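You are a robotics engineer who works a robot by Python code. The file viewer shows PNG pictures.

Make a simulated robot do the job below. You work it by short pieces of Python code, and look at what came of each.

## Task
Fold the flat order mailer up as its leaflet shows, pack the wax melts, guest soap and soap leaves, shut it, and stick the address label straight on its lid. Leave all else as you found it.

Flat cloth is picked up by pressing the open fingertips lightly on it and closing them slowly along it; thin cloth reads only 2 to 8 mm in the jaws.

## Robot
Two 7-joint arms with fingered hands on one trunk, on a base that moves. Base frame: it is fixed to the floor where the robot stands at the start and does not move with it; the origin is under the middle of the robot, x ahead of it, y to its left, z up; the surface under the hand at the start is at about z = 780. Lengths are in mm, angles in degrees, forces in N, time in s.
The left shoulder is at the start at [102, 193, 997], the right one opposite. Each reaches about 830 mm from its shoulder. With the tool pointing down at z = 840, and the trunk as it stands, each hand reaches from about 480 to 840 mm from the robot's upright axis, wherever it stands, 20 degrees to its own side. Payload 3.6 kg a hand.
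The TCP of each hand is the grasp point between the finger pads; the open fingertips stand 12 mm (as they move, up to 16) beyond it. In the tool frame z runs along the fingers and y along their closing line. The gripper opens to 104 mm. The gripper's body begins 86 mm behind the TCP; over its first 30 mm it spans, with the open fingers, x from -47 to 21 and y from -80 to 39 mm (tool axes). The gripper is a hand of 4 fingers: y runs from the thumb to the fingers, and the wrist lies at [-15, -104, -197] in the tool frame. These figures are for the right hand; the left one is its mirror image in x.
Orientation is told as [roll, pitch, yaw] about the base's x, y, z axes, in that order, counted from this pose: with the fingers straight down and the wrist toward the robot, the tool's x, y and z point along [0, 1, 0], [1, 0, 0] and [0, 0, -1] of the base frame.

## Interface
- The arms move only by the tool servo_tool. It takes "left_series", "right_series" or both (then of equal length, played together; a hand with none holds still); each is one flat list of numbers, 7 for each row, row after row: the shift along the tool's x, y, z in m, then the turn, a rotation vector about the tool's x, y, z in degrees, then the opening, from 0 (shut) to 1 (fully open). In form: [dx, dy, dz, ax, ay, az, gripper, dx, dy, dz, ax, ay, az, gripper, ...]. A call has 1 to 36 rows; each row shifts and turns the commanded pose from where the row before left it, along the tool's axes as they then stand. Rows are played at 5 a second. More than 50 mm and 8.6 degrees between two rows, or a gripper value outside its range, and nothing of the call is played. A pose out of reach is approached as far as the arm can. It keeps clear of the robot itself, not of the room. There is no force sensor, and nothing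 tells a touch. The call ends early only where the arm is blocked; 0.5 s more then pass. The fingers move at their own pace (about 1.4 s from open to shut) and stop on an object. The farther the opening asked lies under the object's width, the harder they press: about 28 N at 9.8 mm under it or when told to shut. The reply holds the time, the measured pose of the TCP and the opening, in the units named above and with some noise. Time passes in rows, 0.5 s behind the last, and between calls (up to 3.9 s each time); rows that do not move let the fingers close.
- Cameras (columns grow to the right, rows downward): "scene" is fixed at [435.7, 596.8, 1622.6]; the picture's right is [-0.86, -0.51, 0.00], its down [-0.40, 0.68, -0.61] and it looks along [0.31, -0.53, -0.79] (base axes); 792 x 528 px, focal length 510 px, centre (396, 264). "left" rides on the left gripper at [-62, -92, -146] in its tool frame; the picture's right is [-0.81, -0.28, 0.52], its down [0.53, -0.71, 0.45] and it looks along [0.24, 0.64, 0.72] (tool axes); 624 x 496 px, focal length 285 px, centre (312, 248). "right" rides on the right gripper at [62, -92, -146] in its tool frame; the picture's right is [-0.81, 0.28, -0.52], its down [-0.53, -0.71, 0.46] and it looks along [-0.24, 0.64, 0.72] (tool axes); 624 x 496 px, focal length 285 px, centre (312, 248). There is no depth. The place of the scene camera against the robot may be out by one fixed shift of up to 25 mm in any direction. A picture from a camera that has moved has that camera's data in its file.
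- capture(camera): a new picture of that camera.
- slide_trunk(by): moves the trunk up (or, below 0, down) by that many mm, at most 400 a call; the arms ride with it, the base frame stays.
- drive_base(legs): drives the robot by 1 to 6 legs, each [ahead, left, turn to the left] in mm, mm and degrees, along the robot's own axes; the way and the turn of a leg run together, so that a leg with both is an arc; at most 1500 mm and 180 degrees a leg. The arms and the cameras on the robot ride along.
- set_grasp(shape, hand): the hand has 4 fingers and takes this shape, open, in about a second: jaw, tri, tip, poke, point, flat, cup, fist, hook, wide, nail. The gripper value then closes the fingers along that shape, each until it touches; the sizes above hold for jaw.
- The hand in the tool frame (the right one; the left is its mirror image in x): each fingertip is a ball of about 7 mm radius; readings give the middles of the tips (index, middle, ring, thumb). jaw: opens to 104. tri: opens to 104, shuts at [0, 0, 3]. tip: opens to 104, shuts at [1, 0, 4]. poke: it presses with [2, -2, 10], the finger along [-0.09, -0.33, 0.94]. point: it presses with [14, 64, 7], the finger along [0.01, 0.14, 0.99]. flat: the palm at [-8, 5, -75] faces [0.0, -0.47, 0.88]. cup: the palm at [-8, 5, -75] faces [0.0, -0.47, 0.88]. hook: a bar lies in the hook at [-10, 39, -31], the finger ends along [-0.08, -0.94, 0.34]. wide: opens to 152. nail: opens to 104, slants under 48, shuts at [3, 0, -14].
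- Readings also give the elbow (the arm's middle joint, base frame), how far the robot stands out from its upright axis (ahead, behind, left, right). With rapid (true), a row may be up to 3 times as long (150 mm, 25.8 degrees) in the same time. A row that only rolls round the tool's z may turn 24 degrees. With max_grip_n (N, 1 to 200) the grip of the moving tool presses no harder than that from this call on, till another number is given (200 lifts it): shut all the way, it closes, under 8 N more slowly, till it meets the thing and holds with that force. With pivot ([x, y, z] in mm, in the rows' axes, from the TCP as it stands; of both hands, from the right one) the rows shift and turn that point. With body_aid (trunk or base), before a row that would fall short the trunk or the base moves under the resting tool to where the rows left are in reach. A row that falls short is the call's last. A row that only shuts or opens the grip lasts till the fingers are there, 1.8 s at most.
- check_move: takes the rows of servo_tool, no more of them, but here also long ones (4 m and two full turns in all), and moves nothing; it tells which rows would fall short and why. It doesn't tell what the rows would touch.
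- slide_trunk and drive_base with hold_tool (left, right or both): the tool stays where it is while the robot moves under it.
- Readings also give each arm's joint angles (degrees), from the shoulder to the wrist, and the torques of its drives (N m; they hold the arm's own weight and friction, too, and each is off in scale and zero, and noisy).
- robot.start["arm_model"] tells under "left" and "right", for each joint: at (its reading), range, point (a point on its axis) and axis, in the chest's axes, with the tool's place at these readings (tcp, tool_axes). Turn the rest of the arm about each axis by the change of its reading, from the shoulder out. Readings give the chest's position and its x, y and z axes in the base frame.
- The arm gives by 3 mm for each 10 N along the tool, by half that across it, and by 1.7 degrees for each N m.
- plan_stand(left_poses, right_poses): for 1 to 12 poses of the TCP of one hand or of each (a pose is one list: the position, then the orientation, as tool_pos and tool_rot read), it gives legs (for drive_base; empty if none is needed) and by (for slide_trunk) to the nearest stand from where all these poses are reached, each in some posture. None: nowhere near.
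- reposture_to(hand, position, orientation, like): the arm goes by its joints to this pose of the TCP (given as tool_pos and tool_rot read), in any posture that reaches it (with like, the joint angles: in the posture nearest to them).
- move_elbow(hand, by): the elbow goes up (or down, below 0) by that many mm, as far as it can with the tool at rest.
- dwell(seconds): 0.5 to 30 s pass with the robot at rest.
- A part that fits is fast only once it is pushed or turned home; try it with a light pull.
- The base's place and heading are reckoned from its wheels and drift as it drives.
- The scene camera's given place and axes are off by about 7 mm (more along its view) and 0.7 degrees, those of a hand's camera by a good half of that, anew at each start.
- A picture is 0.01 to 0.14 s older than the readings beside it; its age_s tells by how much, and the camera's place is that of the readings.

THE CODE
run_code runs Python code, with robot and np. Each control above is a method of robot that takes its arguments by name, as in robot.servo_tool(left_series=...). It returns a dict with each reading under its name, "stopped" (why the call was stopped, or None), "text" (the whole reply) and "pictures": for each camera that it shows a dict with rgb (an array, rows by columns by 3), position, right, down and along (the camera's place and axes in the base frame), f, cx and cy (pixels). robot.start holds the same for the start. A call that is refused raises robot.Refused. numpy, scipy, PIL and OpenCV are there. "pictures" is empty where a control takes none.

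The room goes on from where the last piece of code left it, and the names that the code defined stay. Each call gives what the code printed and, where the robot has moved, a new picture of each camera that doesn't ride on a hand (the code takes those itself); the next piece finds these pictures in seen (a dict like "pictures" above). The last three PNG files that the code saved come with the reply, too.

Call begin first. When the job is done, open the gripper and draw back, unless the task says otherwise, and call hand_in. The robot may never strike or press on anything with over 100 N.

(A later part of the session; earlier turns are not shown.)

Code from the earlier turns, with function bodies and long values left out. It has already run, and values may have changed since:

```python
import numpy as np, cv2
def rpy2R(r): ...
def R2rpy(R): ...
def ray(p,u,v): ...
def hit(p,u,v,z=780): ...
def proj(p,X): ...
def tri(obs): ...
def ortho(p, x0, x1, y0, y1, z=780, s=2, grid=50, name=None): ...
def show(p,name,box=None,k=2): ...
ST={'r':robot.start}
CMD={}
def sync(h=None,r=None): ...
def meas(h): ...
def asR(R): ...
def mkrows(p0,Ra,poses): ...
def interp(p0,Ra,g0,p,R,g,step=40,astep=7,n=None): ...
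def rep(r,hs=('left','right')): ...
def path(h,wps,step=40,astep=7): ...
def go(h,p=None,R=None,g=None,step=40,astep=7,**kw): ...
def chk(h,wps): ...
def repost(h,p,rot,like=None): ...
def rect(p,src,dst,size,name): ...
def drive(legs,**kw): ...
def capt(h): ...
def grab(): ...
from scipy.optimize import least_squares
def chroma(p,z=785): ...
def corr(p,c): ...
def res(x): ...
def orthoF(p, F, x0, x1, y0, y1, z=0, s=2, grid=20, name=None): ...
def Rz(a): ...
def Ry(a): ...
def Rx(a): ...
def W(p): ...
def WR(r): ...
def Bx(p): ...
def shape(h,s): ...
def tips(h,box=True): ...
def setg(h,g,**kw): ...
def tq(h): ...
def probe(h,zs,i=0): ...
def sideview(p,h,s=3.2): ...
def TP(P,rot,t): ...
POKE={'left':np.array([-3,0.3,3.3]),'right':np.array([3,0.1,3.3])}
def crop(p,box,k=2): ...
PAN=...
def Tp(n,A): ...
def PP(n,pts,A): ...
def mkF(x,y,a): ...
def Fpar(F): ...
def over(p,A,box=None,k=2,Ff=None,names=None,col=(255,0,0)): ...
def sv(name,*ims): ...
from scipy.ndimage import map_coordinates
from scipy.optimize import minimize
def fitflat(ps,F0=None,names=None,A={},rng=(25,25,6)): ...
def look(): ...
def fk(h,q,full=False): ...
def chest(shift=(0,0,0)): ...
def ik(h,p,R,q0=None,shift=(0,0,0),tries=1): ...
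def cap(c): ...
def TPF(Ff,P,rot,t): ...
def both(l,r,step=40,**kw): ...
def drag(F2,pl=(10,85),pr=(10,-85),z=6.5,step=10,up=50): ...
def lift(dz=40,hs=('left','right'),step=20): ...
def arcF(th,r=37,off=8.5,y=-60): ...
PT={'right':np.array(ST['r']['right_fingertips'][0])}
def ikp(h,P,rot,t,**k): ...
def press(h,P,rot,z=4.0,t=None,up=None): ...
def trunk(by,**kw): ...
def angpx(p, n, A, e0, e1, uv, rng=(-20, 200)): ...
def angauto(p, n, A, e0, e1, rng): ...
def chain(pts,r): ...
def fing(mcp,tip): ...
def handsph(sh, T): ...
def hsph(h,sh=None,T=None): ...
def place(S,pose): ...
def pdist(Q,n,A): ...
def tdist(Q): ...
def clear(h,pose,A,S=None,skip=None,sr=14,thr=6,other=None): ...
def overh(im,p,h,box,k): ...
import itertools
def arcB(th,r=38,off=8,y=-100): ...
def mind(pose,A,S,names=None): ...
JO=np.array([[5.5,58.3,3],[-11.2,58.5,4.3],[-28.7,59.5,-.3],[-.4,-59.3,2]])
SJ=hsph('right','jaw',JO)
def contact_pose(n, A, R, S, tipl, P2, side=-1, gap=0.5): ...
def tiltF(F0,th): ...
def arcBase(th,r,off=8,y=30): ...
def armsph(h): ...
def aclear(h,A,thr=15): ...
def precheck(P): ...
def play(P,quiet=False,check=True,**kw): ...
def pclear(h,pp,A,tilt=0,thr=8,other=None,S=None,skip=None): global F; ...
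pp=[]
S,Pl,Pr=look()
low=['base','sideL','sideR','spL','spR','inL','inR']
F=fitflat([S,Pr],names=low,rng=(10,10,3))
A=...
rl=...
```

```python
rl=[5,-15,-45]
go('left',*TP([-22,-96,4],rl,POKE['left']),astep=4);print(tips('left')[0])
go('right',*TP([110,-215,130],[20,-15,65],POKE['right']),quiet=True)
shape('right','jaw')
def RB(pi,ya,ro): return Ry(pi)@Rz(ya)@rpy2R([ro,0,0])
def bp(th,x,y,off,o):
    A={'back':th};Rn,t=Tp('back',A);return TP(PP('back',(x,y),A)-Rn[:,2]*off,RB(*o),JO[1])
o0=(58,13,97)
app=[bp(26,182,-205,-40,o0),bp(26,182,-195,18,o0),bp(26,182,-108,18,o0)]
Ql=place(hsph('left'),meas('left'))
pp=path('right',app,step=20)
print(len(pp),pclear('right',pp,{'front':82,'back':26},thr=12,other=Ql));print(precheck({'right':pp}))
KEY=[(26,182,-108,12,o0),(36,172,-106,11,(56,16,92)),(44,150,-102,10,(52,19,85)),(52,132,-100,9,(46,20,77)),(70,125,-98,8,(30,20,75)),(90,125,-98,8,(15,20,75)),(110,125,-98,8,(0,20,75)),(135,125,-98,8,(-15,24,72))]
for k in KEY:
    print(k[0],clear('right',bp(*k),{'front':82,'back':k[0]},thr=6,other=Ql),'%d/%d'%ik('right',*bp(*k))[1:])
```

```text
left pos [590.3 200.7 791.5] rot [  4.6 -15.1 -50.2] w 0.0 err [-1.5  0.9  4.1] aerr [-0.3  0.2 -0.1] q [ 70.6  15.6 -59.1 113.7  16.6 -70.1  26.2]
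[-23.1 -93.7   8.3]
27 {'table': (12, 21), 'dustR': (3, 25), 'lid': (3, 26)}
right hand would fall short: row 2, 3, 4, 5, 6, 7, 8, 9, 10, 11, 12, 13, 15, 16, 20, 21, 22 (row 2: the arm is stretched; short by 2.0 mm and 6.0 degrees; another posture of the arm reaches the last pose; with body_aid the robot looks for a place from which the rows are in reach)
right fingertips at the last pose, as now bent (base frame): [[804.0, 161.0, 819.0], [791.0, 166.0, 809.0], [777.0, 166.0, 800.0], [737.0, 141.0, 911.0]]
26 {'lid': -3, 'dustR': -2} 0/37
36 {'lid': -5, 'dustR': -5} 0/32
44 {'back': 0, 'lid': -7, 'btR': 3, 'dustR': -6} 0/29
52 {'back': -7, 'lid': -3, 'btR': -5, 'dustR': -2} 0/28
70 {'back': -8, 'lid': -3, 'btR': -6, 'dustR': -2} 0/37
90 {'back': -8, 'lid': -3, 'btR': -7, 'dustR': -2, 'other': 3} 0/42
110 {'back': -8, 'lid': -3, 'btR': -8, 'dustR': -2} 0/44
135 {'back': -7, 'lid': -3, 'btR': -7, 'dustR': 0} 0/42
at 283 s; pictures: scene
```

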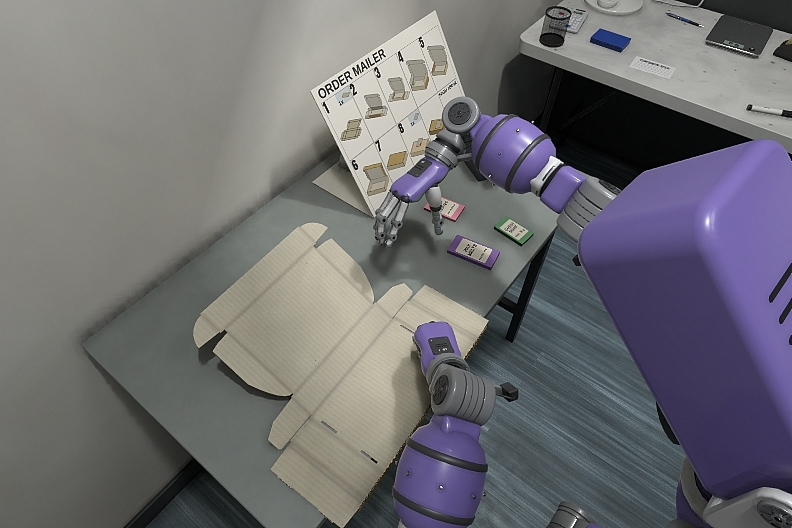

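```python
ST['r']=robot.dwell(seconds=1);print(ST['r']['right_fingertips'])
for k in KEY:
    print(k[0],clear('right',bp(*k),{'front':82,'back':k[0]},thr=2,other=Ql),np.round(ik('right',*bp(*k))[0]))
app=[TP([90,-210,130],[30,-5,40],JO[1]),TP([120,-210,90],RB(30,15,80),JO[1]),bp(26,170,-200,-10,o0),bp(26,180,-185,18,o0),bp(26,182,-108,18,o0)]
pp=path('right',app,step=20)
print(len(pp),pclear('right',pp,{'front':82,'back':26},thr=12,other=Ql));print(precheck({'right':pp}))
```

```text
[[6.5, 58.3, 3.3], [-11.2, 58.8, 3.9], [-27.5, 59.7, 1.4], [0.1, -59.2, 0.7]]
26 {'dustR': 1} [ 84.  24. -21.  41. 104. -78.  61.]
36 {'dustR': 2} [ 86.  25. -24.  40. 107. -82.  56.]
44 {} [ 86.  26. -28.  40. 111. -86.  47.]
52 {'back': 2, 'lid': 1, 'dustR': 2} [ 86.  29. -33.  45. 113. -86.  39.]
70 {'back': 0, 'lid': 0, 'btR': 2, 'dustR': 1} [ 76.  35. -32.  63. 115. -76.  29.]
90 {'back': -1, 'lid': 0, 'btR': 0, 'dustR': 1} [ 66.  36. -22.  74. 112. -72.  18.]
110 {'back': -2, 'lid': 1, 'btR': -1, 'dustR': 2} [ 57.  33. -13.  80. 110. -70.   4.]
135 {'back': -4, 'lid': 1, 'btR': -1} [ 56.  40. -22.  81. 122. -63. -19.]
27 {'table': (11, 22), 'dustR': (7, 26), 'lid': (8, 26)}
right hand would fall short: row 23 (row 23: the arm is stretched; short by 12.0 mm and 0.0 degrees; another posture of the arm reaches the last pose; with body_aid the robot looks for a place from which the rows are in reach)
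right fingertips at the last pose, as now bent (base frame): [[805.0, 161.0, 818.0], [791.0, 166.0, 808.0], [778.0, 166.0, 799.0], [737.0, 140.0, 911.0]]
at 288 s; pictures: scene
```

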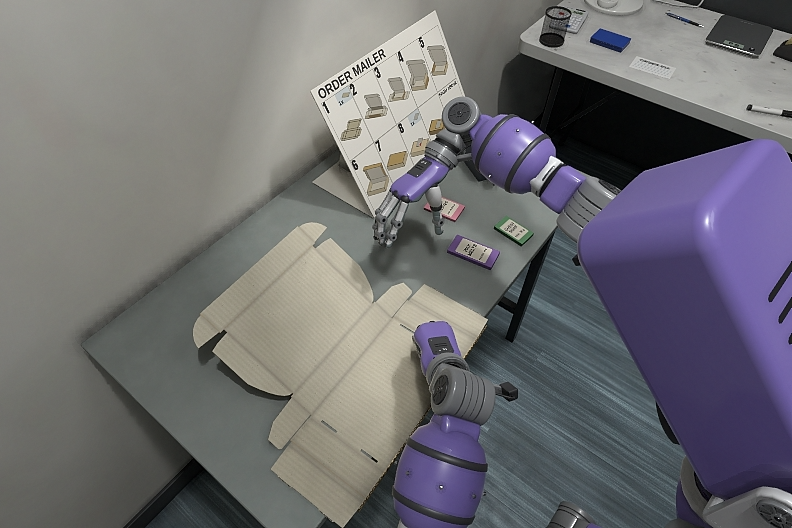

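```python
app=[TP([90,-210,130],[30,-5,40],JO[1]),TP([120,-200,90],RB(30,15,80),JO[1]),bp(26,160,-180,-10,o0),bp(26,170,-166,17,o0),bp(26,182,-108,18,o0)]
pp=path('right',app,step=15,astep=5)
print(len(pp),pclear('right',pp,{'front':82,'back':26},thr=12,other=Ql))
play({'right':pp})
S,Pl,Pr=look();A={'front':82,'back':26};print(tips('right'),aclear('right',A,40))
sv('a.png',over(S,A,(180,150,540,458),2.2),over(Pr,A,k=1.4))
```

```text
36 {'table': (7, 31), 'dustR': (7, 35), 'lid': (8, 35)}
right pos [767.1 149.6 863.5] rot [116.9  55.4  18.4] w 97.1 err [-0.8 -0.5  1.3] aerr [ 0.2 -0.3  0. ] q [ 92.8  31.3 -56.9  38.1 137.8 -68.5  52.8]
[[ 194.1 -111.5   39.7]
 [ 179.2 -108.7   30.4]
 [ 165.8 -108.9   20.8]
 [ 127.5 -140.   132.5]] {}
at 298 s; pictures: scene, a.png
```

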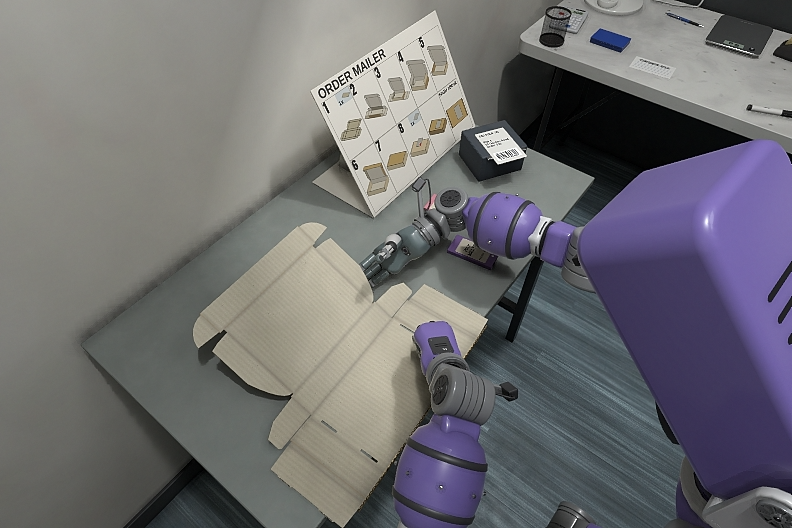

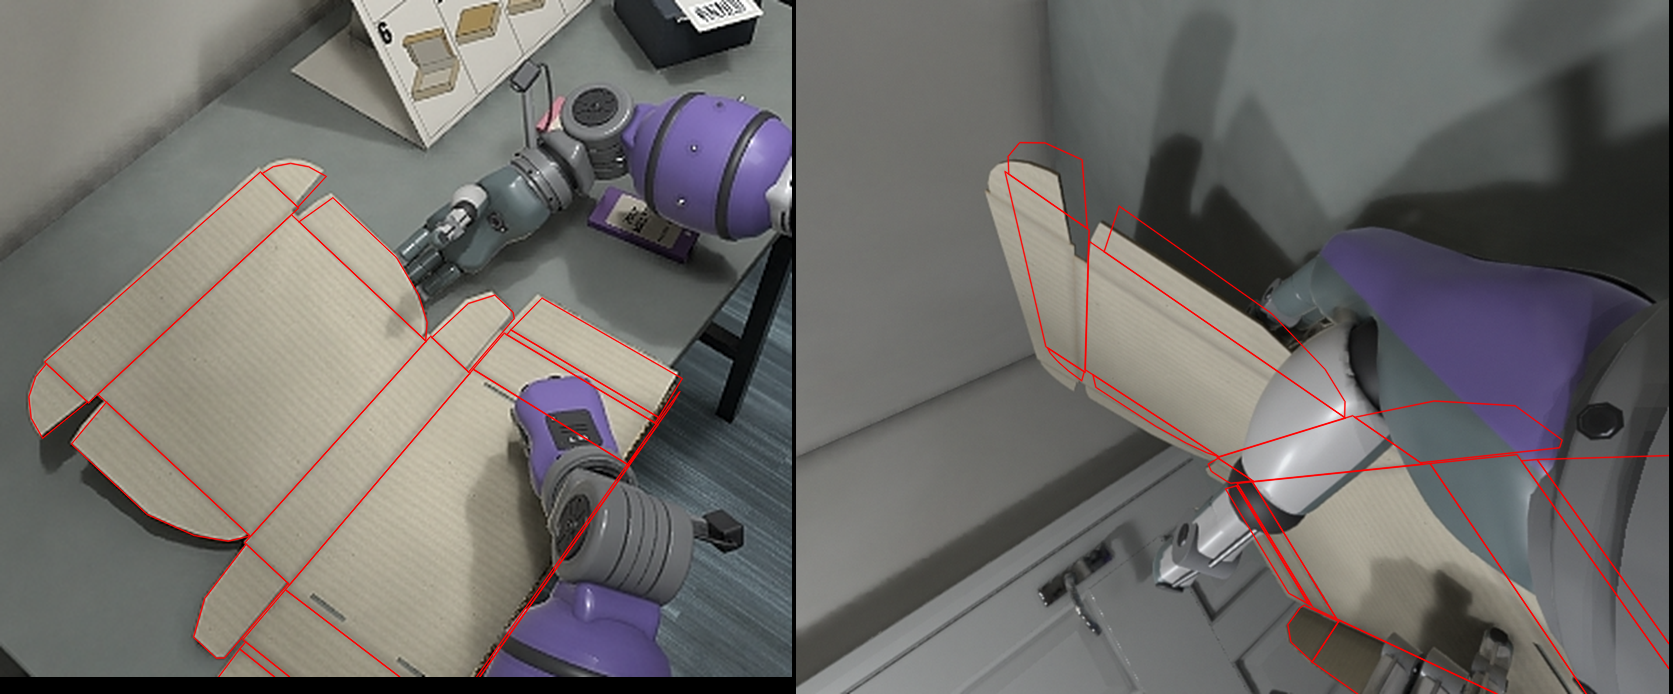

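```python
def keypath(KEY,t0,t1,dt=3):
    K=np.array([[k[0],k[1],k[2],k[3],*k[4]] for k in KEY],float);out=[]
    for t in np.linspace(t0,t1,int(abs(t1-t0)/dt)+1):
        v=[np.interp(t,K[:,0],K[:,j]) for j in range(1,7)];out.append(bp(t,v[0],v[1],v[2],v[3:]))
    return out
KEY[-1]=(135,125,-98,8,(-15,24,72));KEY.append((150,125,-98,8,(-25,24,72)))
play({'right':path('right',keypath(KEY,26,90),step=15)})
S,Pl,Pr=look();A={'front':82,'back':88};print(tips('right'),tips('left')[0])
sv('a.png',over(S,A,(230,150,590,458),2.2),over(Pr,A,k=1.4))
```

```text
right pos [649.1 167.7 851.2] rot [79.8 13.6 15. ] w 96.8 err [ 0.6 -0.8 -0.2] aerr [-0.3 -0.6 -0.3] q [ 75.3  46.8 -46.2  74.2 132.9 -60.    9.9]
[[  91.   -96.8   63.2]
 [  88.4  -99.8   46.1]
 [  89.9 -106.2   30.6]
 [ -15.1 -139.2   85.1]] [-22.5 -98.3   8.2]
at 305 s; pictures: scene, a.png
```

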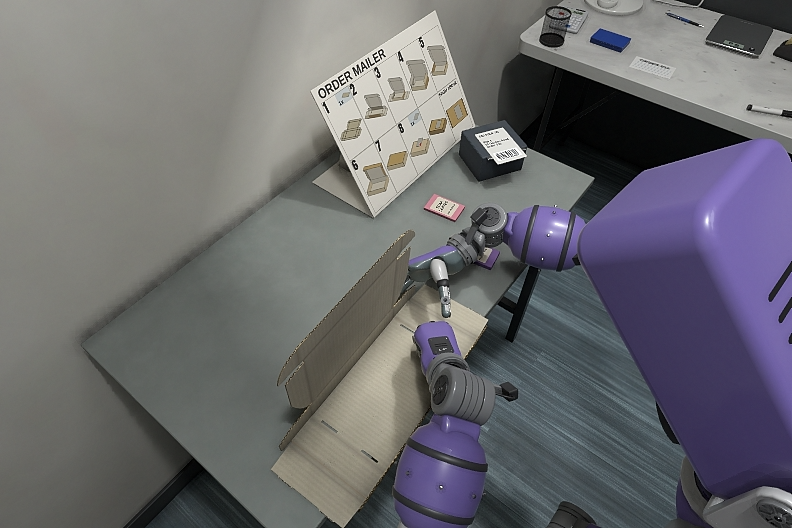

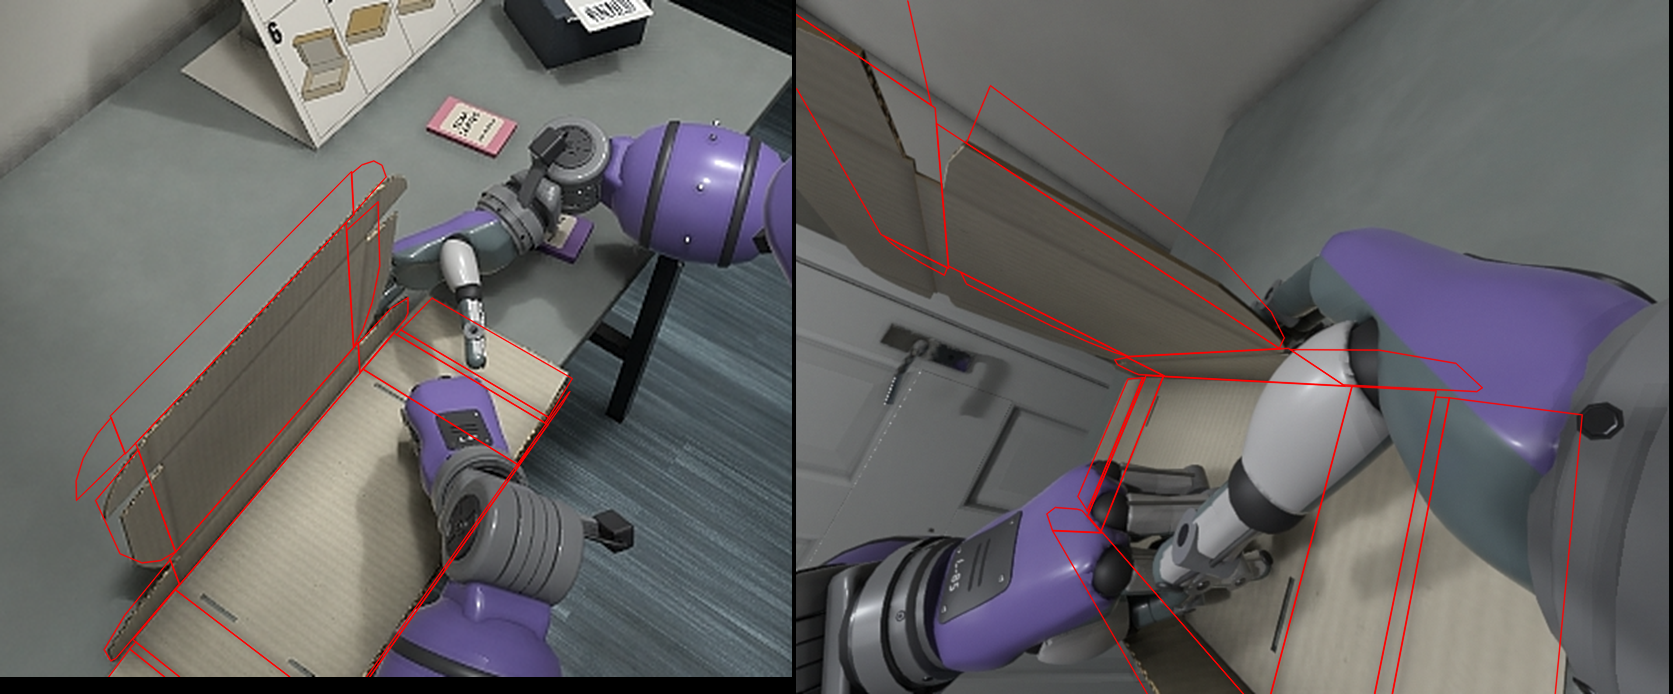

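```python
KEY=KEY[:6]+[(110,122,-96,8,(0,20,75)),(135,120,-95,7,(-13,24,72)),(150,120,-95,6,(-20,26,68))]
Ql=place(hsph('left'),meas('left'))
for t in (100,110,125,135,142,150):
    p=keypath(KEY,t,t)[0];print(t,clear('right',p,{'front':82,'back':t},thr=6,other=Ql),Bx(p[0]+p[1]@JO[3]))
play({'right':path('right',keypath(KEY,90,126),step=15)})
S,Pl,Pr=look();A={'front':82,'back':123};print(tips('right'),tips('left')[0])
sv('a.png',over(S,A,(230,190,590,498),2.2),over(Pr,A,k=1.4))
```

```text
100 {'back': -1, 'lid': 0, 'btR': 1, 'dustR': 1, 'other': 5} [ -28.2 -136.8   70.4]
110 {'back': -1, 'lid': 1, 'btR': 1, 'dustR': 1} [ -37.7 -135.8   54. ]
125 {'back': -3, 'lid': 1, 'btR': 0, 'dustR': 2} [ -47.1 -139.4   34.5]
135 {'back': -4, 'lid': 1, 'btR': -1, 'dustR': 3} [ -51.1 -141.9   20.4]
142 {'back': -5, 'lid': 1, 'btR': -1, 'sideR': 2, 'dustR': 3, 'table': 4} [ -53.7 -143.3   11. ]
150 {'back': -6, 'lid': 1, 'btR': -2, 'sideR': -9, 'dustR': 3, 'table': -8} [ -55.6 -144.9   -0.3]
right pos [620.1 169.5 823.5] rot [69.7 -8.5 16.8] w 96.9 err [ 2.7 -2.5  1.4] aerr [ 0.1 -0.8 -0.8] q [ 62.5  46.7 -35.9  80.7 133.4 -56.1 -17.3]
[[  59.9  -95.6   56.7]
 [  65.9  -97.6   41. ]
 [  71.9 -105.5   27.7]
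 [ -44.5 -142.1   34.6]] [-21.9 -98.4   7.3]
at 310 s; pictures: scene, a.png
```

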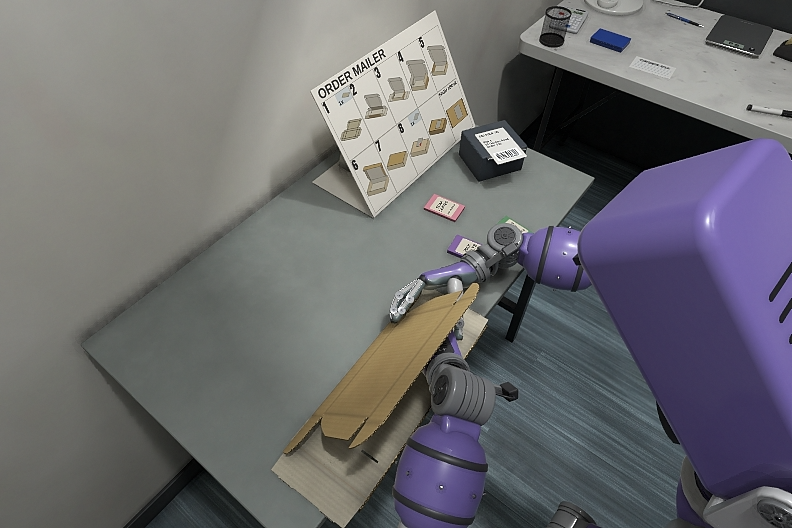

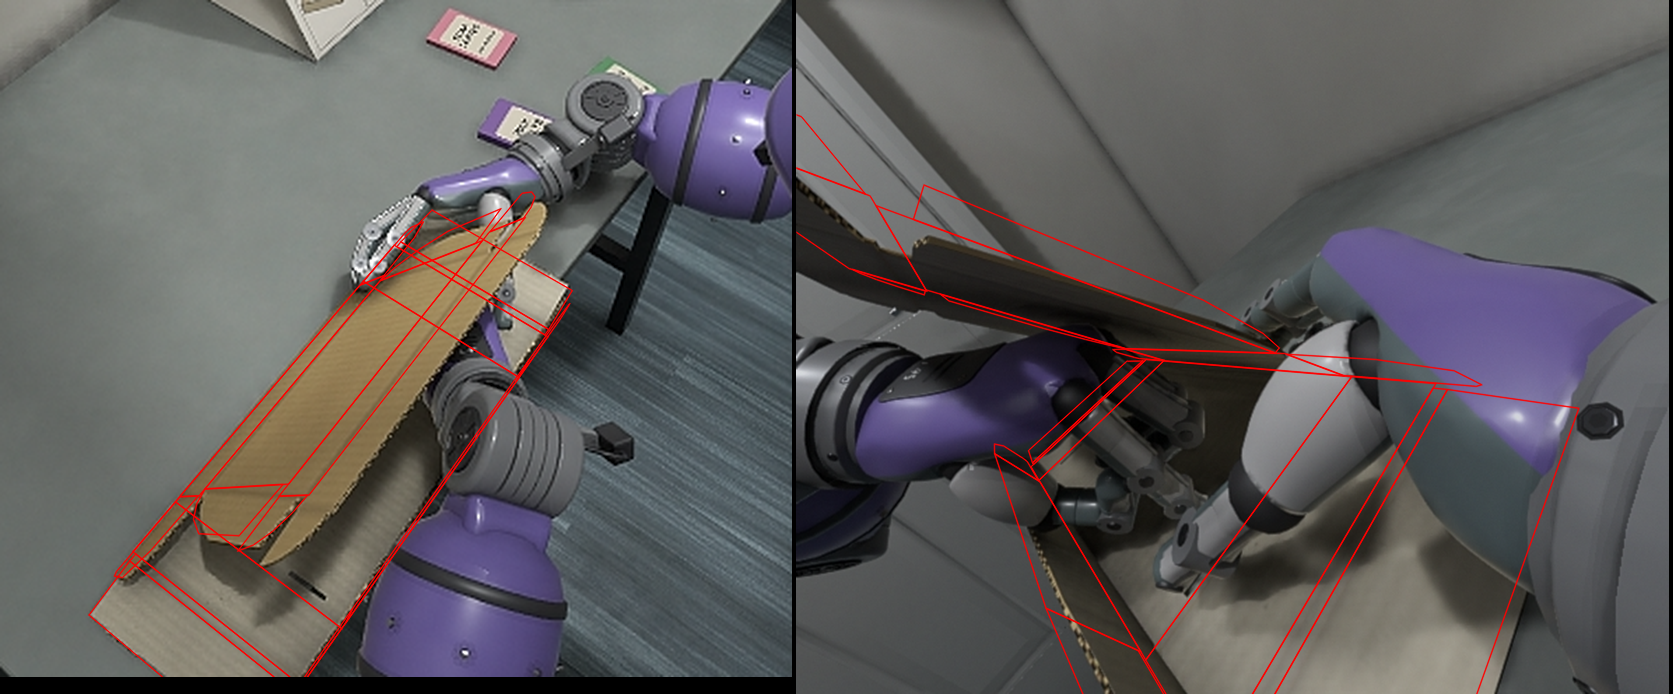

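```python
p0=CMD['right'][0].copy()
play({'right':path('right',[(p0+F[1]@[-10,0,3],),(p0+F[1]@[-17,0,0],),(p0+F[1]@[-22,0,-4],)],step=3)})
S,Pl,Pr=look();A={'front':82,'back':142,'lid':-20};print(tips('right'),tips('left')[0])
sv('a.png',over(S,A,(230,190,590,498),2.2),over(Pr,A,k=1.4))
```

```text
right pos [600.  171.5 822.3] rot [69.5 -9.1 16.9] w 96.6 err [ 4.5 -2.5  4.2] aerr [ 0.1 -1.5 -0.7] q [ 59.1  49.8 -35.8  85.7 135.7 -53.3 -18.8]
[[  39.5  -95.4   56. ]
 [  45.7  -97.3   40.4]
 [  52.9 -104.1   27.8]
 [ -64.5 -142.    32.8]] [-23.8 -98.5   7.1]
at 315 s; pictures: scene, a.png
```

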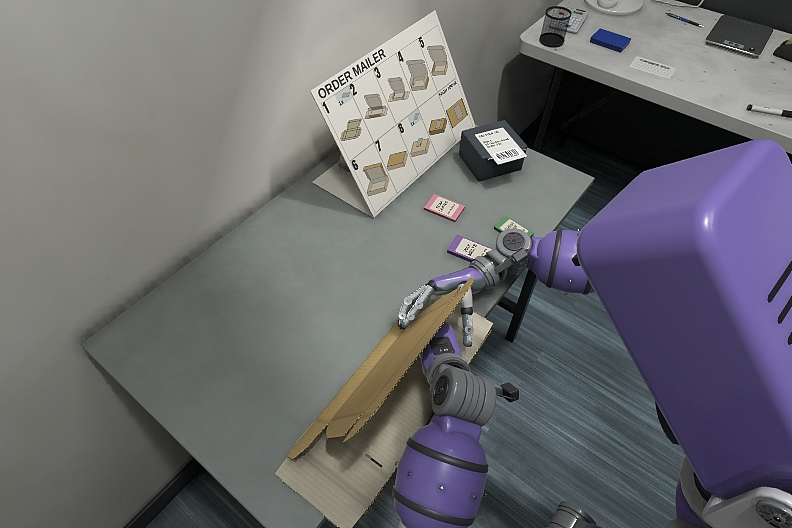

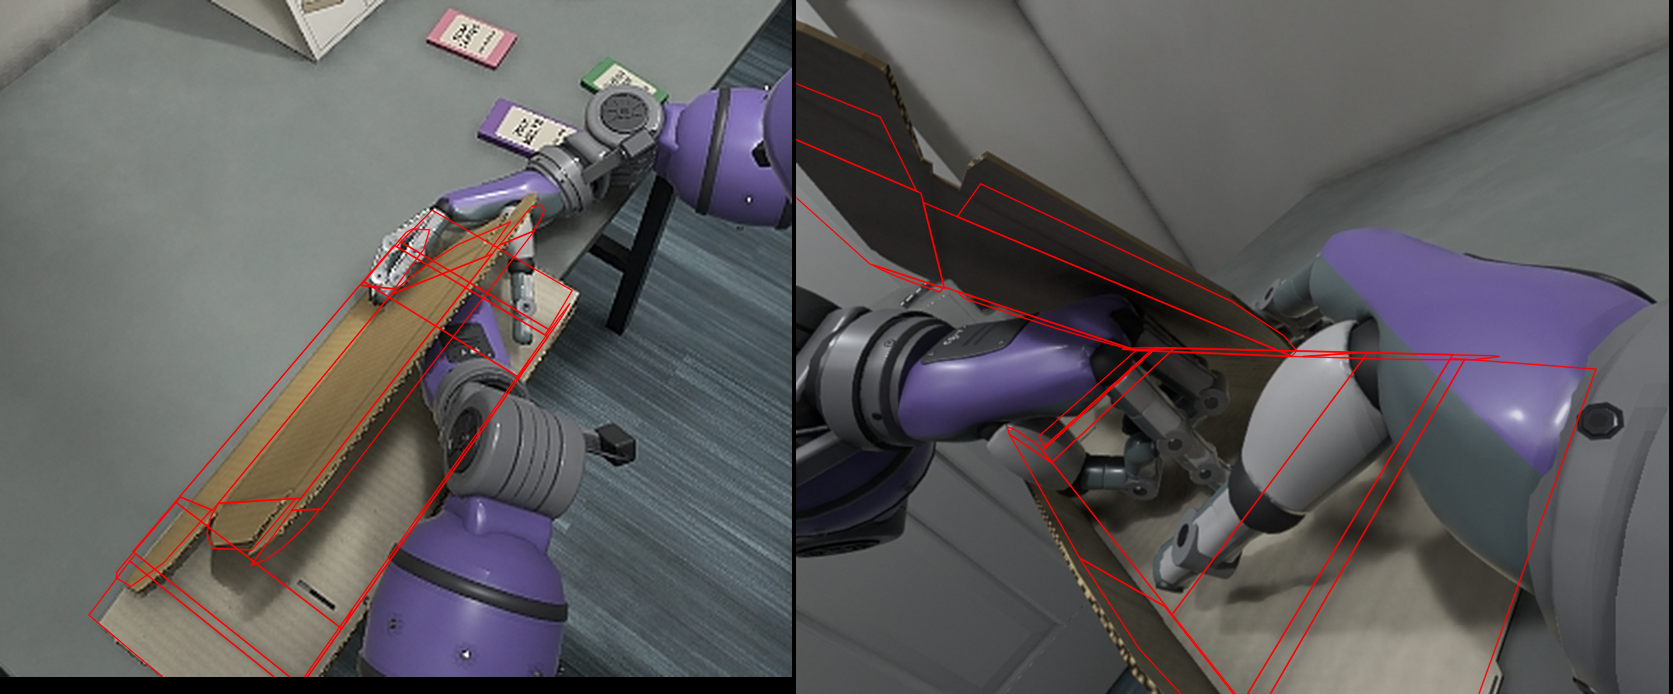

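```python
p0=CMD['right'][0].copy()
play({'right':path('right',[(p0+F[1]@[3,0,-5],)],step=3)});print(tips('right')[2])
robot.dwell(seconds=1)
play({'right':path('right',[(p0+F[1]@[15,0,8],),bp(100,125,-98,8,(8,20,75)),bp(70,128,-100,8,(30,20,75))],step=8)},quiet=True)
robot.dwell(seconds=1)
S,Pl,Pr=look();F=fitflat([S,Pr],names=low,rng=(10,10,3));print(Fpar(F));A={'front':82,'back':90,'lid':-10}
sv('a.png',over(S,A,(230,190,590,528),2.2),over(Pr,A,k=1.4))
```

```text
right pos [601.7 171.4 821.2] rot [69.7 -9.5 16.9] w 96.6 err [ 3.2 -2.3  8.1] aerr [ 0.4 -1.8 -0.7] q [ 59.3  49.  -35.7  84.6 135.7 -53.9 -19.7]
[  49.9 -105.3   26.1]
[609.  292.   -6.2]
at 323 s; pictures: scene, a.png
```

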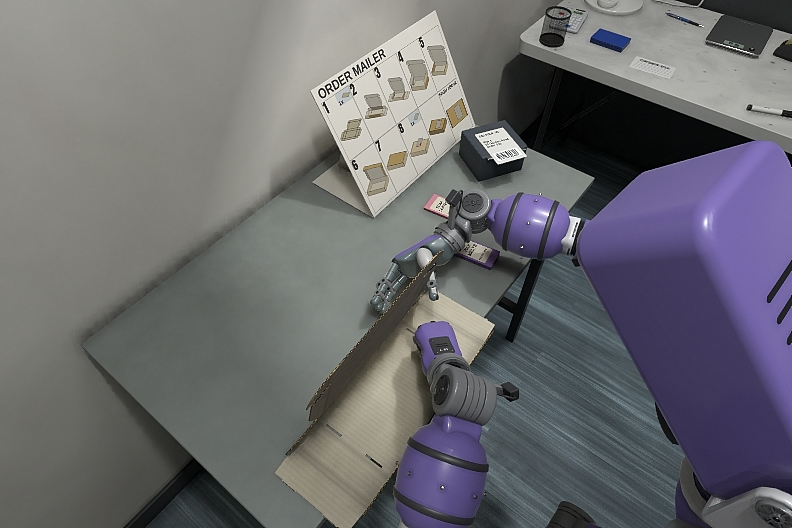

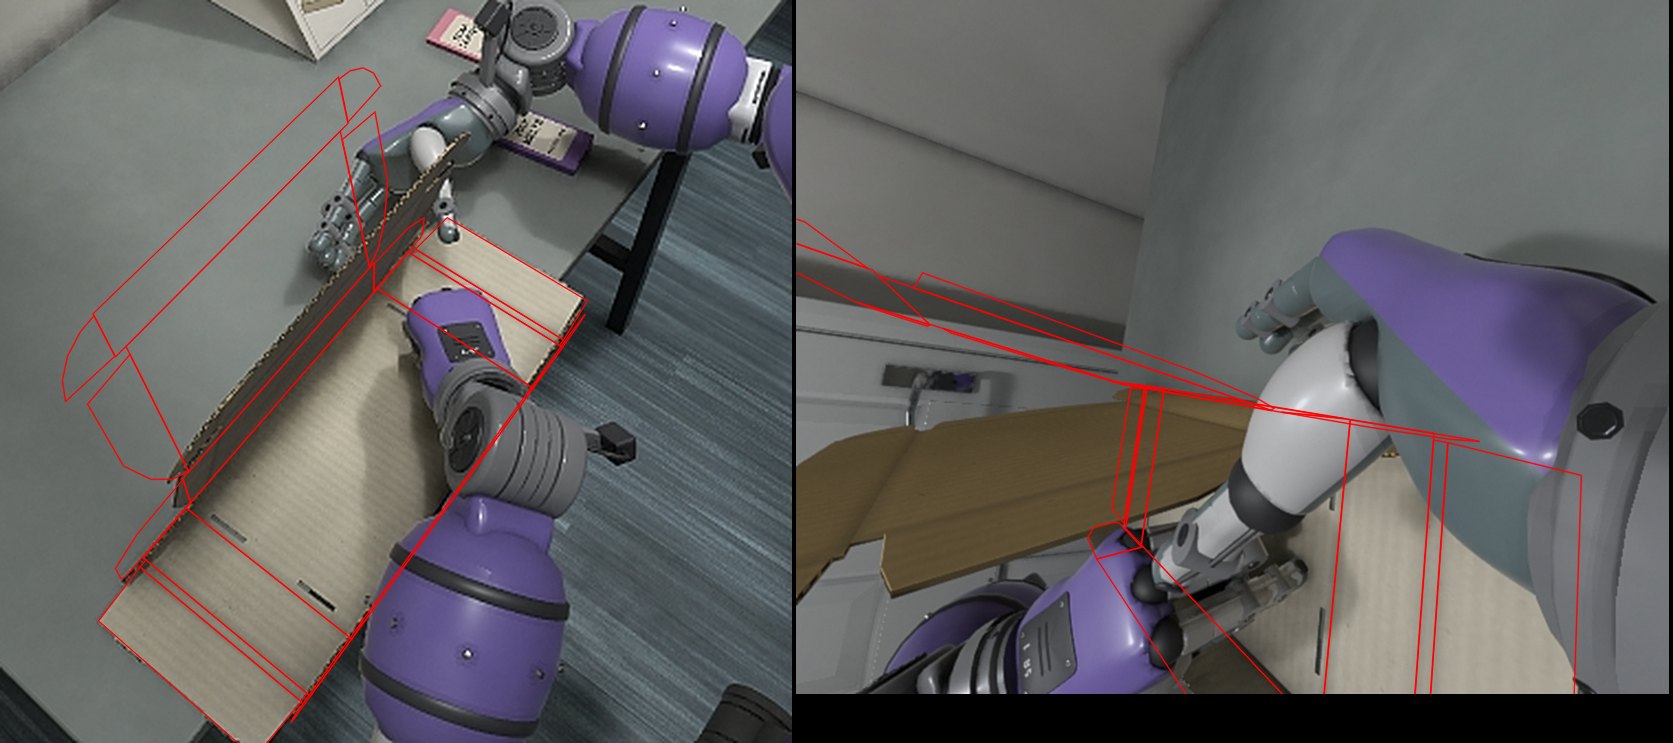

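```python
p0=CMD['right'][0].copy()
go('right',p0+F[1]@[0,-80,15],step=15,quiet=True)
pp=path('right',[(W([20,-250,110]),WR([20,-10,50]))]);print(pclear('right',pp,{'front':82,'back':104},thr=15));play({'right':pp})
robot.dwell(seconds=5)
S,Pl,Pr=look();A={'front':82,'back':100,'lid':0}
sv('a.png',over(Pr,A,k=2))
```

```text
{}
right pos [601.3  39.5 890.6] rot [ 19.9 -10.1  43.8] w 96.6 err [-0.5 -1.8  0.6] aerr [-0.  -0.1  0. ] q [ 83.8  65.  -42.6  88.4 116.2 -70.8 -33.2]
at 335 s; pictures: scene, a.png
```

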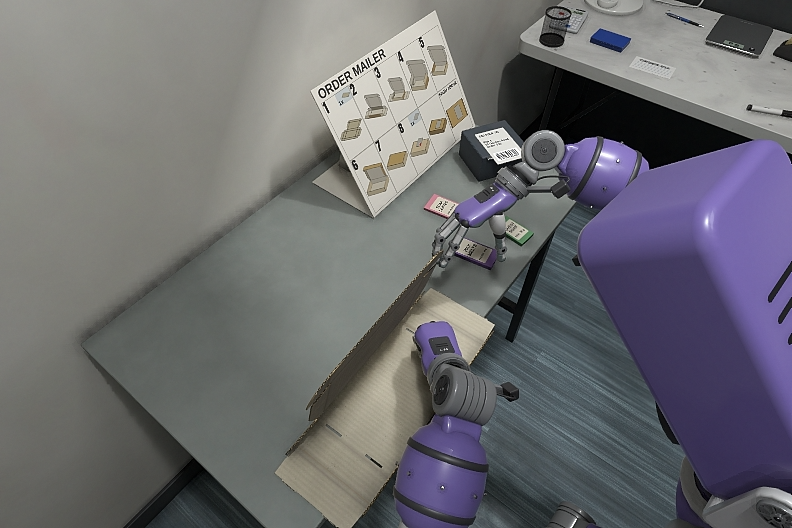

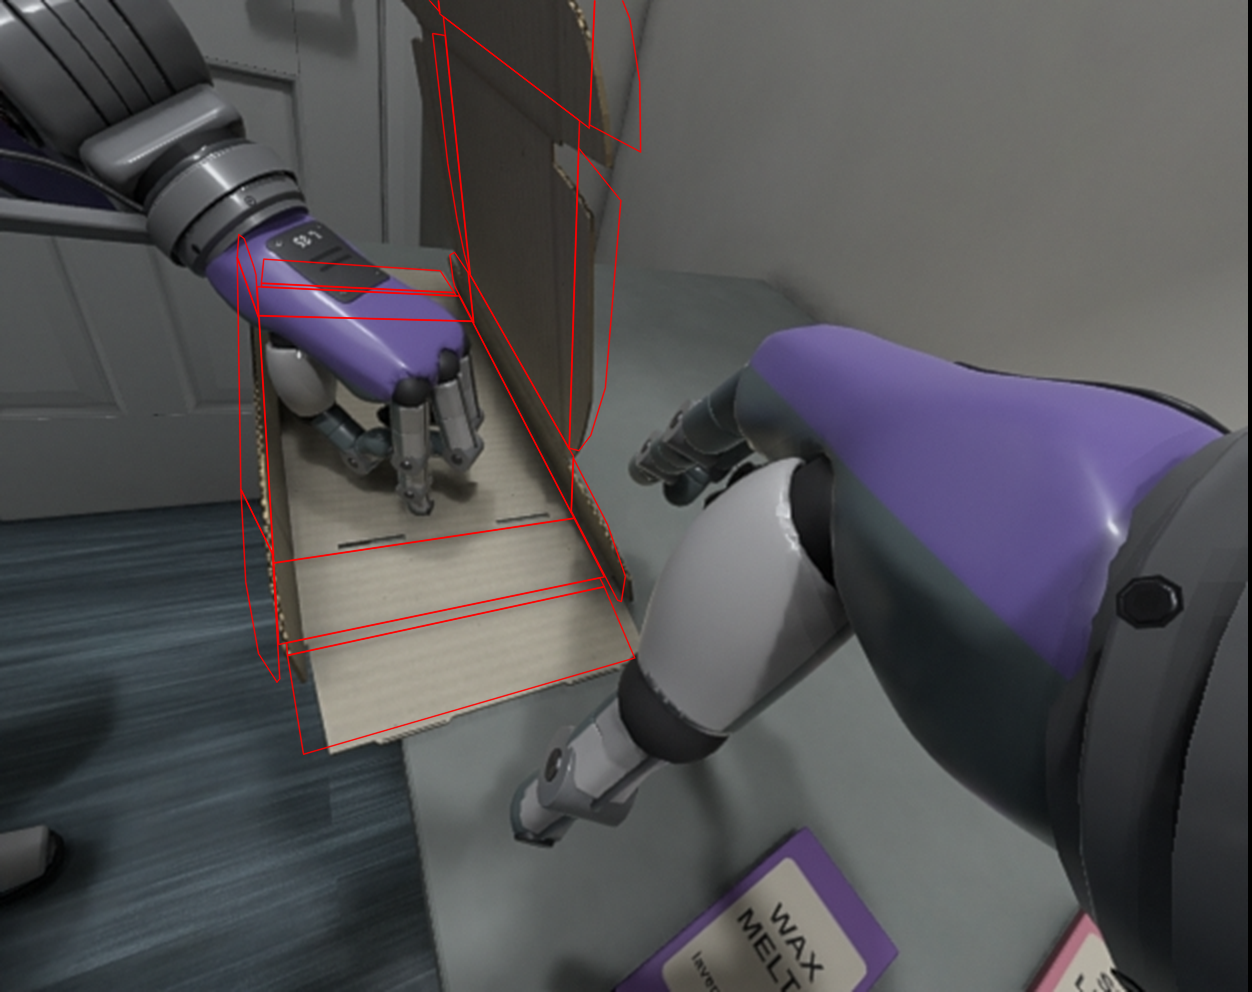

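```python
def fitpts(obs,A,free=(),pose=True,F0=None):
    F0=F0 or F
    def f(x):
        Ff=mkF(*x[:3]) if pose else F0;AA={**A,**dict(zip(free,x[3:]))}
        return np.concatenate([proj(p,Ff[0]+Ff[1]@PP(n,P,AA))-np.array(uv) for p,n,P,uv in obs]+[(x[:3]-Fpar(F0))*.01])
    s=least_squares(f,np.r_[Fpar(F0),[A.get(k,0) for k in free]])
    print('fit',s.x[:3],dict(zip(free,np.round(s.x[3:],1).tolist())),'res',np.round(s.fun[:-3],1))
    return (mkF(*s.x[:3]) if pose else F0),{**A,**dict(zip(free,s.x[3:]))}
def fitslots(ps,F0=None,rng=(12,12,3),z=1.2):
    F0=F0 or F
    c=np.array([(sx*x,sy*116,z) for sx in(1,-1) for sy in (1,-1) for x in np.arange(27.5,58,2.5)])
    e=np.array([(sx*x,sy*116,z) for sx in(1,-1) for sy in (1,-1) for x in (23.5,22,61.5,63)])
    ei=np.array([(sx*x,sy*116,z) for sx in(1,-1) for sy in (1,-1) for x in (28.5,30,56.5,55)])
    G=[np.log(p['rgb'].astype(np.float32)[...,0]+8) for p in ps];x=Fpar(F0)
    for sig,n in ((1.2,1500),(.6,0)):
        Gs=[cv2.GaussianBlur(g,(0,0),sig) for g in G]
        def f(x):
            Ff=mkF(*x);t=0
            for p,g in zip(ps,Gs):
                s=lambda P:map_coordinates(g,(proj(p,P@Ff[1].T+Ff[0])-.5).T[::-1],order=1,mode='nearest')
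                t+=np.clip(np.minimum(s(c+[0,5,0]),s(c-[0,5,0]))-s(c),-.05,.8).sum()+np.clip(s(e)-s(ei),-.05,.8).sum()*.5
            return -t
        if n: x=min([x]+[x+np.random.uniform(-1,1,3)*rng for _ in range(n)],key=f)
        r=minimize(f,x,method='Nelder-Mead',options={'initial_simplex':x+np.vstack([np.zeros(3),np.diag([1.5,1,.4])])});x=r.x
    print('slots',x,round(r.fun,1));return mkF(*x)
F=fitslots([S,Pr])
h2=lambda u,v:(u/2,v/2)
_,A=fitpts([(Pr,'lid',(288,-112),h2(555,145)),(Pr,'back',(127.5,-118.5),h2(571,455)),(Pr,'inR',(-74,-223.5),h2(331,751)),(Pr,'earR',(293,-163),h2(611,166)),(Pr,'dustR',(275,-152),h2(592,214))],{'back':100,'front':84},('back','lid','earR','dustR'),pose=False)
sv('a.png',over(Pr,A,(80,0,400,400),2.2),over(S,A,(250,220,520,528),2.5))
```

```text
slots [612.6 290.4  -5.3] -24.7
fit [612.6 290.4  -5.3] {'back': 112.0, 'lid': -9.9, 'earR': 0.9, 'dustR': 2.7} res [-0.6 -6.8 -2.3  2.9 -2.9  1.4 -0.2 -2.  -0.2 -1.8]
at 335 s; pictures: a.png
```

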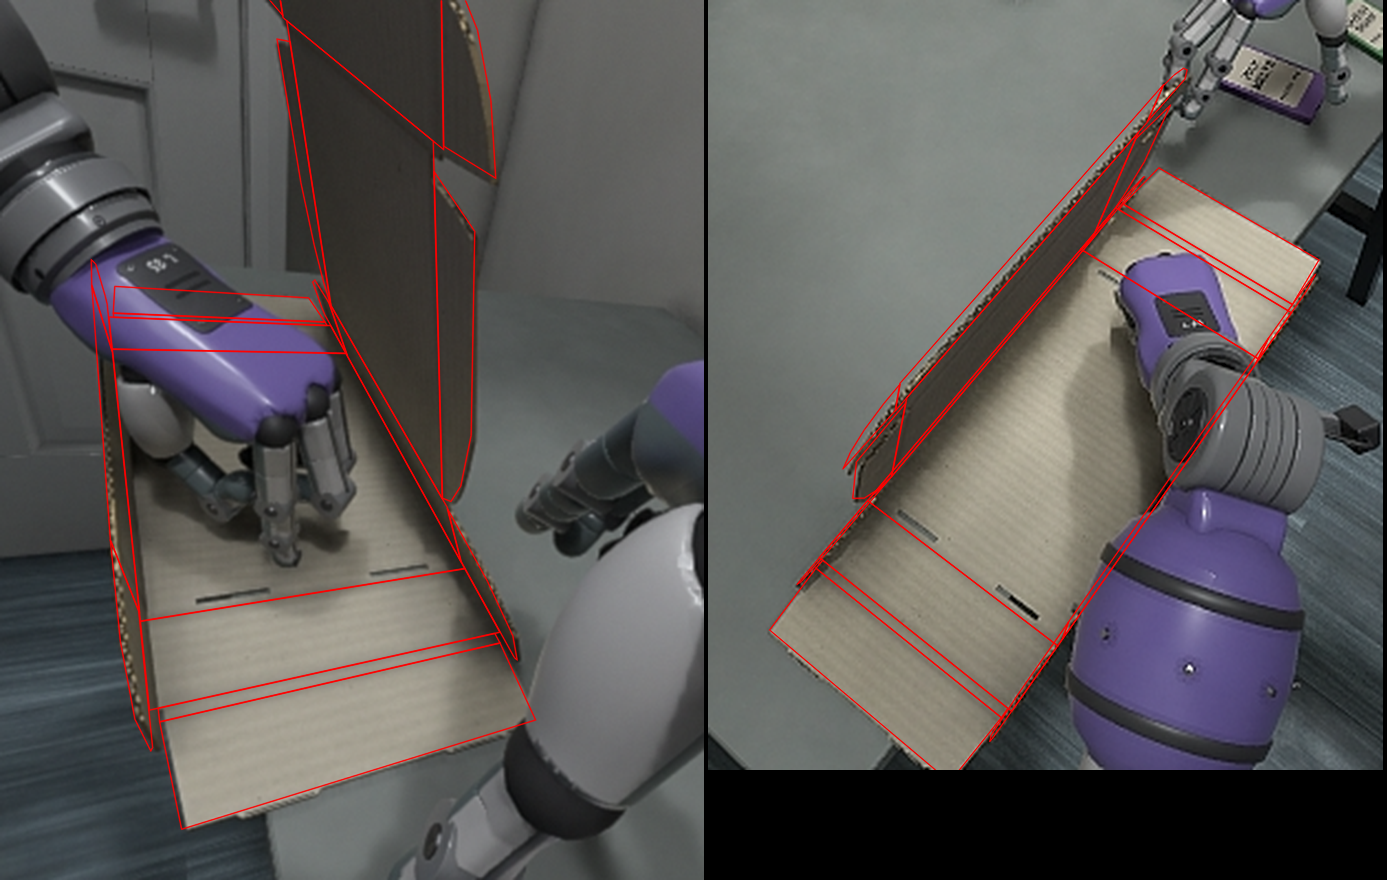

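```python
A={'front':85,'back':109,'lid':-6}
shape('right','point');ST['r']=robot.dwell(seconds=.5);PT['right']=np.array(ST['r']['right_fingertips'][0])
rr=[10,-25,25]
Ql=place(hsph('left'),meas('left'))
def lidpt(t,r=175,y=-92,off=8):
    t=np.radians(t);return [80+r*np.cos(t)-off*np.sin(t),y,r*np.sin(t)+off*np.cos(t)]
pp=path('right',[TP([10,-200,175],rr,PT['right']),TP([5,-100,175],rr,PT['right']),TP(lidpt(106),rr,PT['right'])],step=25)
print(pclear('right',pp,A,thr=15,other=Ql))
play({'right':pp},quiet=True)
def pushlid(t):
    play({'right':path('right',[TP(lidpt(a),rr,PT['right']) for a in np.linspace(100,t,6)],step=15)},quiet=True)
    robot.dwell(seconds=1);S1=cap('scene')
    play({'right':path('right',[TP(lidpt(a),rr,PT['right']) for a in np.linspace(t,108,5)],step=15)},quiet=True)
    robot.dwell(seconds=2);return S1
S1=pushlid(65)
S,Pl,Pr=look();F=fitslots([S],rng=(5,5,2))
A={'front':85,'back':95,'lid':-8}
sv('a.png',over(S1,{'back':80,'lid':-20},(200,190,520,528),2),over(S,A,(250,190,520,528),2),over(Pr,A,k=1.35))
```

```text
{'lid': (4, 10), 'lip': (12, 10), 'dustR': (11, 10)}
slots [610.9 291.2  -5.3] -16.1
at 351 s; pictures: scene
```

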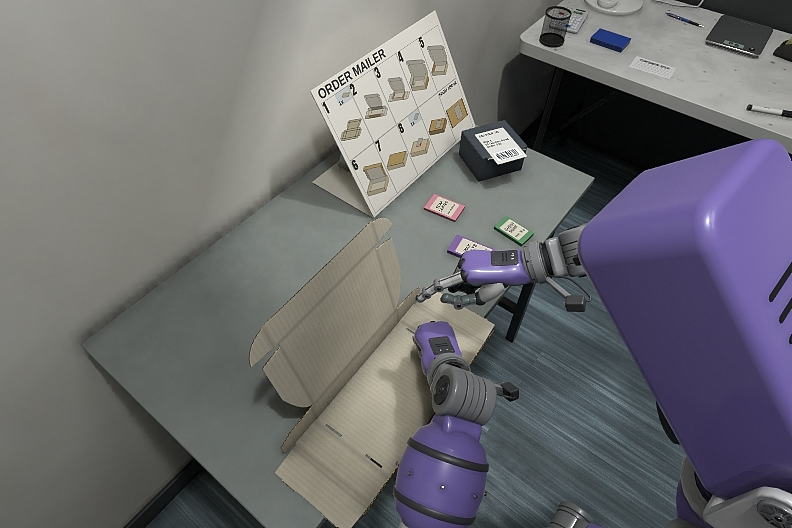

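View /workdir/runs/start0/a.png

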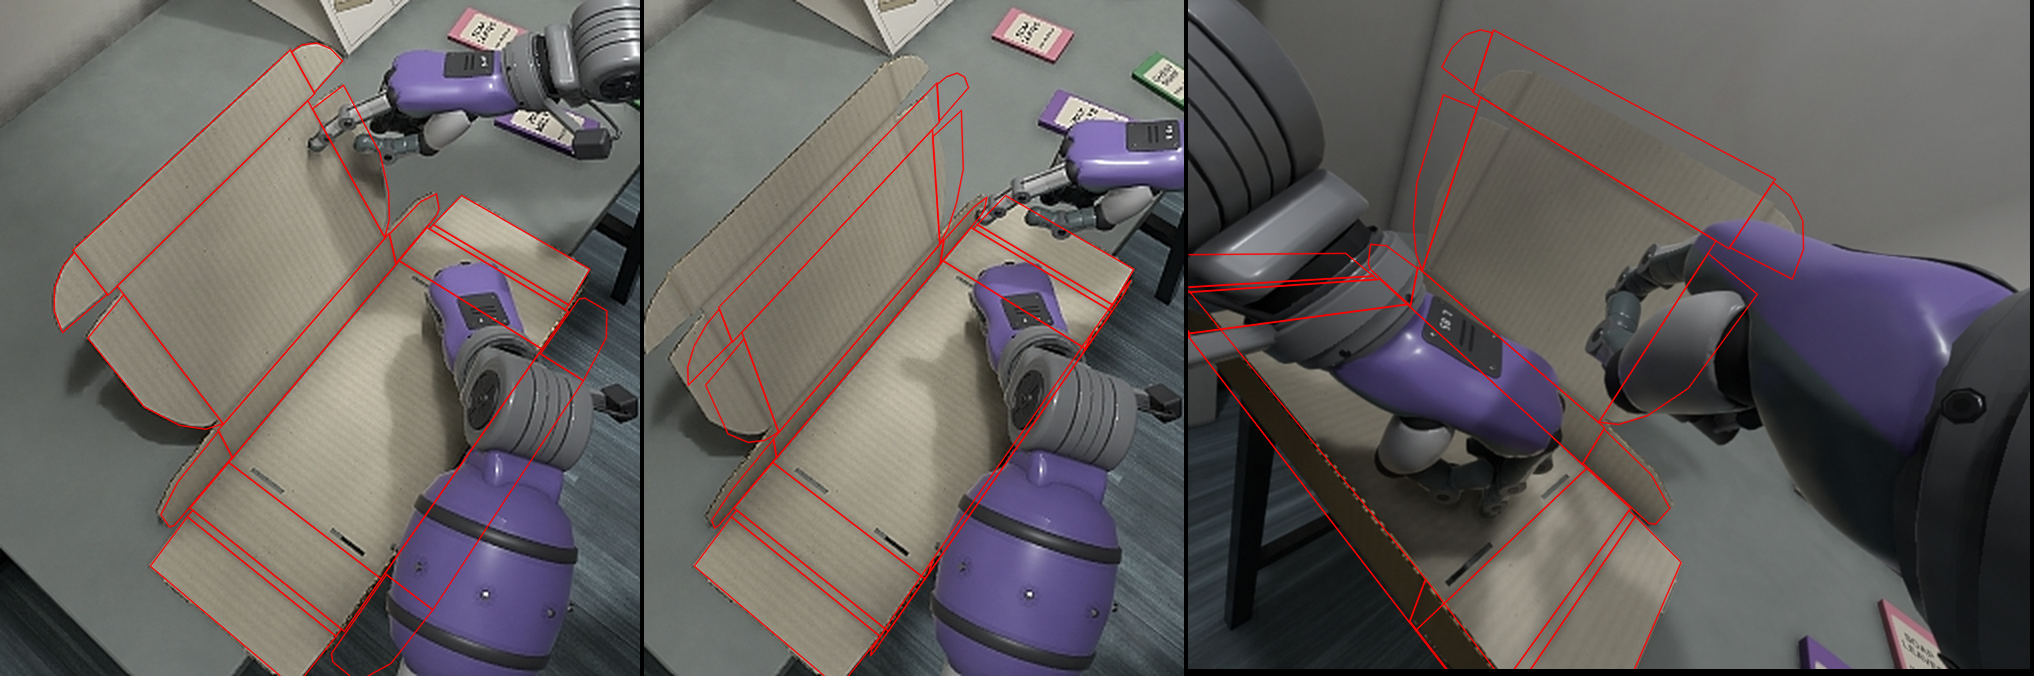

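```python
def edgefit(ps,A,free,names,rng=12,sig=.8):
    # maximise image gradient across projected panel edges
    G=[]
    for p in ps:
        g=np.log(p['rgb'].astype(np.float32)+10);G.append([cv2.GaussianBlur(g[...,c],(0,0),sig) for c in (0,2)])
    def score(AA):
        t=0
        for n in names:
            P=np.array(PAN[n][3],float)
            for a,b in zip(P,np.roll(P,-1,0)):
                m=max(2,int(np.linalg.norm(b-a)/5));X=PP(n,np.linspace(a,b,m),AA)@F[1].T+F[0]
                for p,g in zip(ps,G):
                    uv=proj(p,X)-.5;d=uv[-1]-uv[0];L=np.linalg.norm(d)
                    if L<2: continue
                    nn=np.array([d[1],-d[0]])/L*1.2
                    for c in g: t+=np.clip(np.abs(map_coordinates(c,(uv+nn).T[::-1],order=1,mode='nearest')-map_coordinates(c,(uv-nn).T[::-1],order=1,mode='nearest')),0,.3).sum()
        return t
    A=dict(A)
    for k in free:
        ts=A.get(k,0)+np.arange(-rng,rng+.1,1);sc=[score({**A,k:t}) for t in ts];A[k]=float(ts[int(np.argmax(sc))])
    return A
def fitangles(ps,A,keys,rng=12):
    for k in keys: A=edgefit(ps,A,[k],[k],rng)
    print({k:A[k] for k in keys});return A
pp=path('right',[TP([10,-200,170],rr,PT['right']),(W([20,-250,110]),WR([20,-10,50]))]);play({'right':pp},quiet=True)
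robot.dwell(seconds=1)
S,Pl,Pr=look();F=fitslots([S,Pr],rng=(5,5,2))
A=fitangles([S,Pr],{'front':85,'back':89,'lid':-16},['front','back','lid','lip','dustL','dustR','btR','ftR'])
sv('a.png',over(Pr,A,(80,0,400,400),2.2),over(S,A,(230,200,520,528),2.5))
```

```text
slots [612.7 290.4  -5.3] -27.1
{'front': 83.0, 'back': 86.0, 'lid': -28.0, 'lip': 12.0, 'dustL': 9.0, 'dustR': 5.0, 'btR': 6.0, 'ftR': 3.0}
at 354 s; pictures: scene, a.png
```

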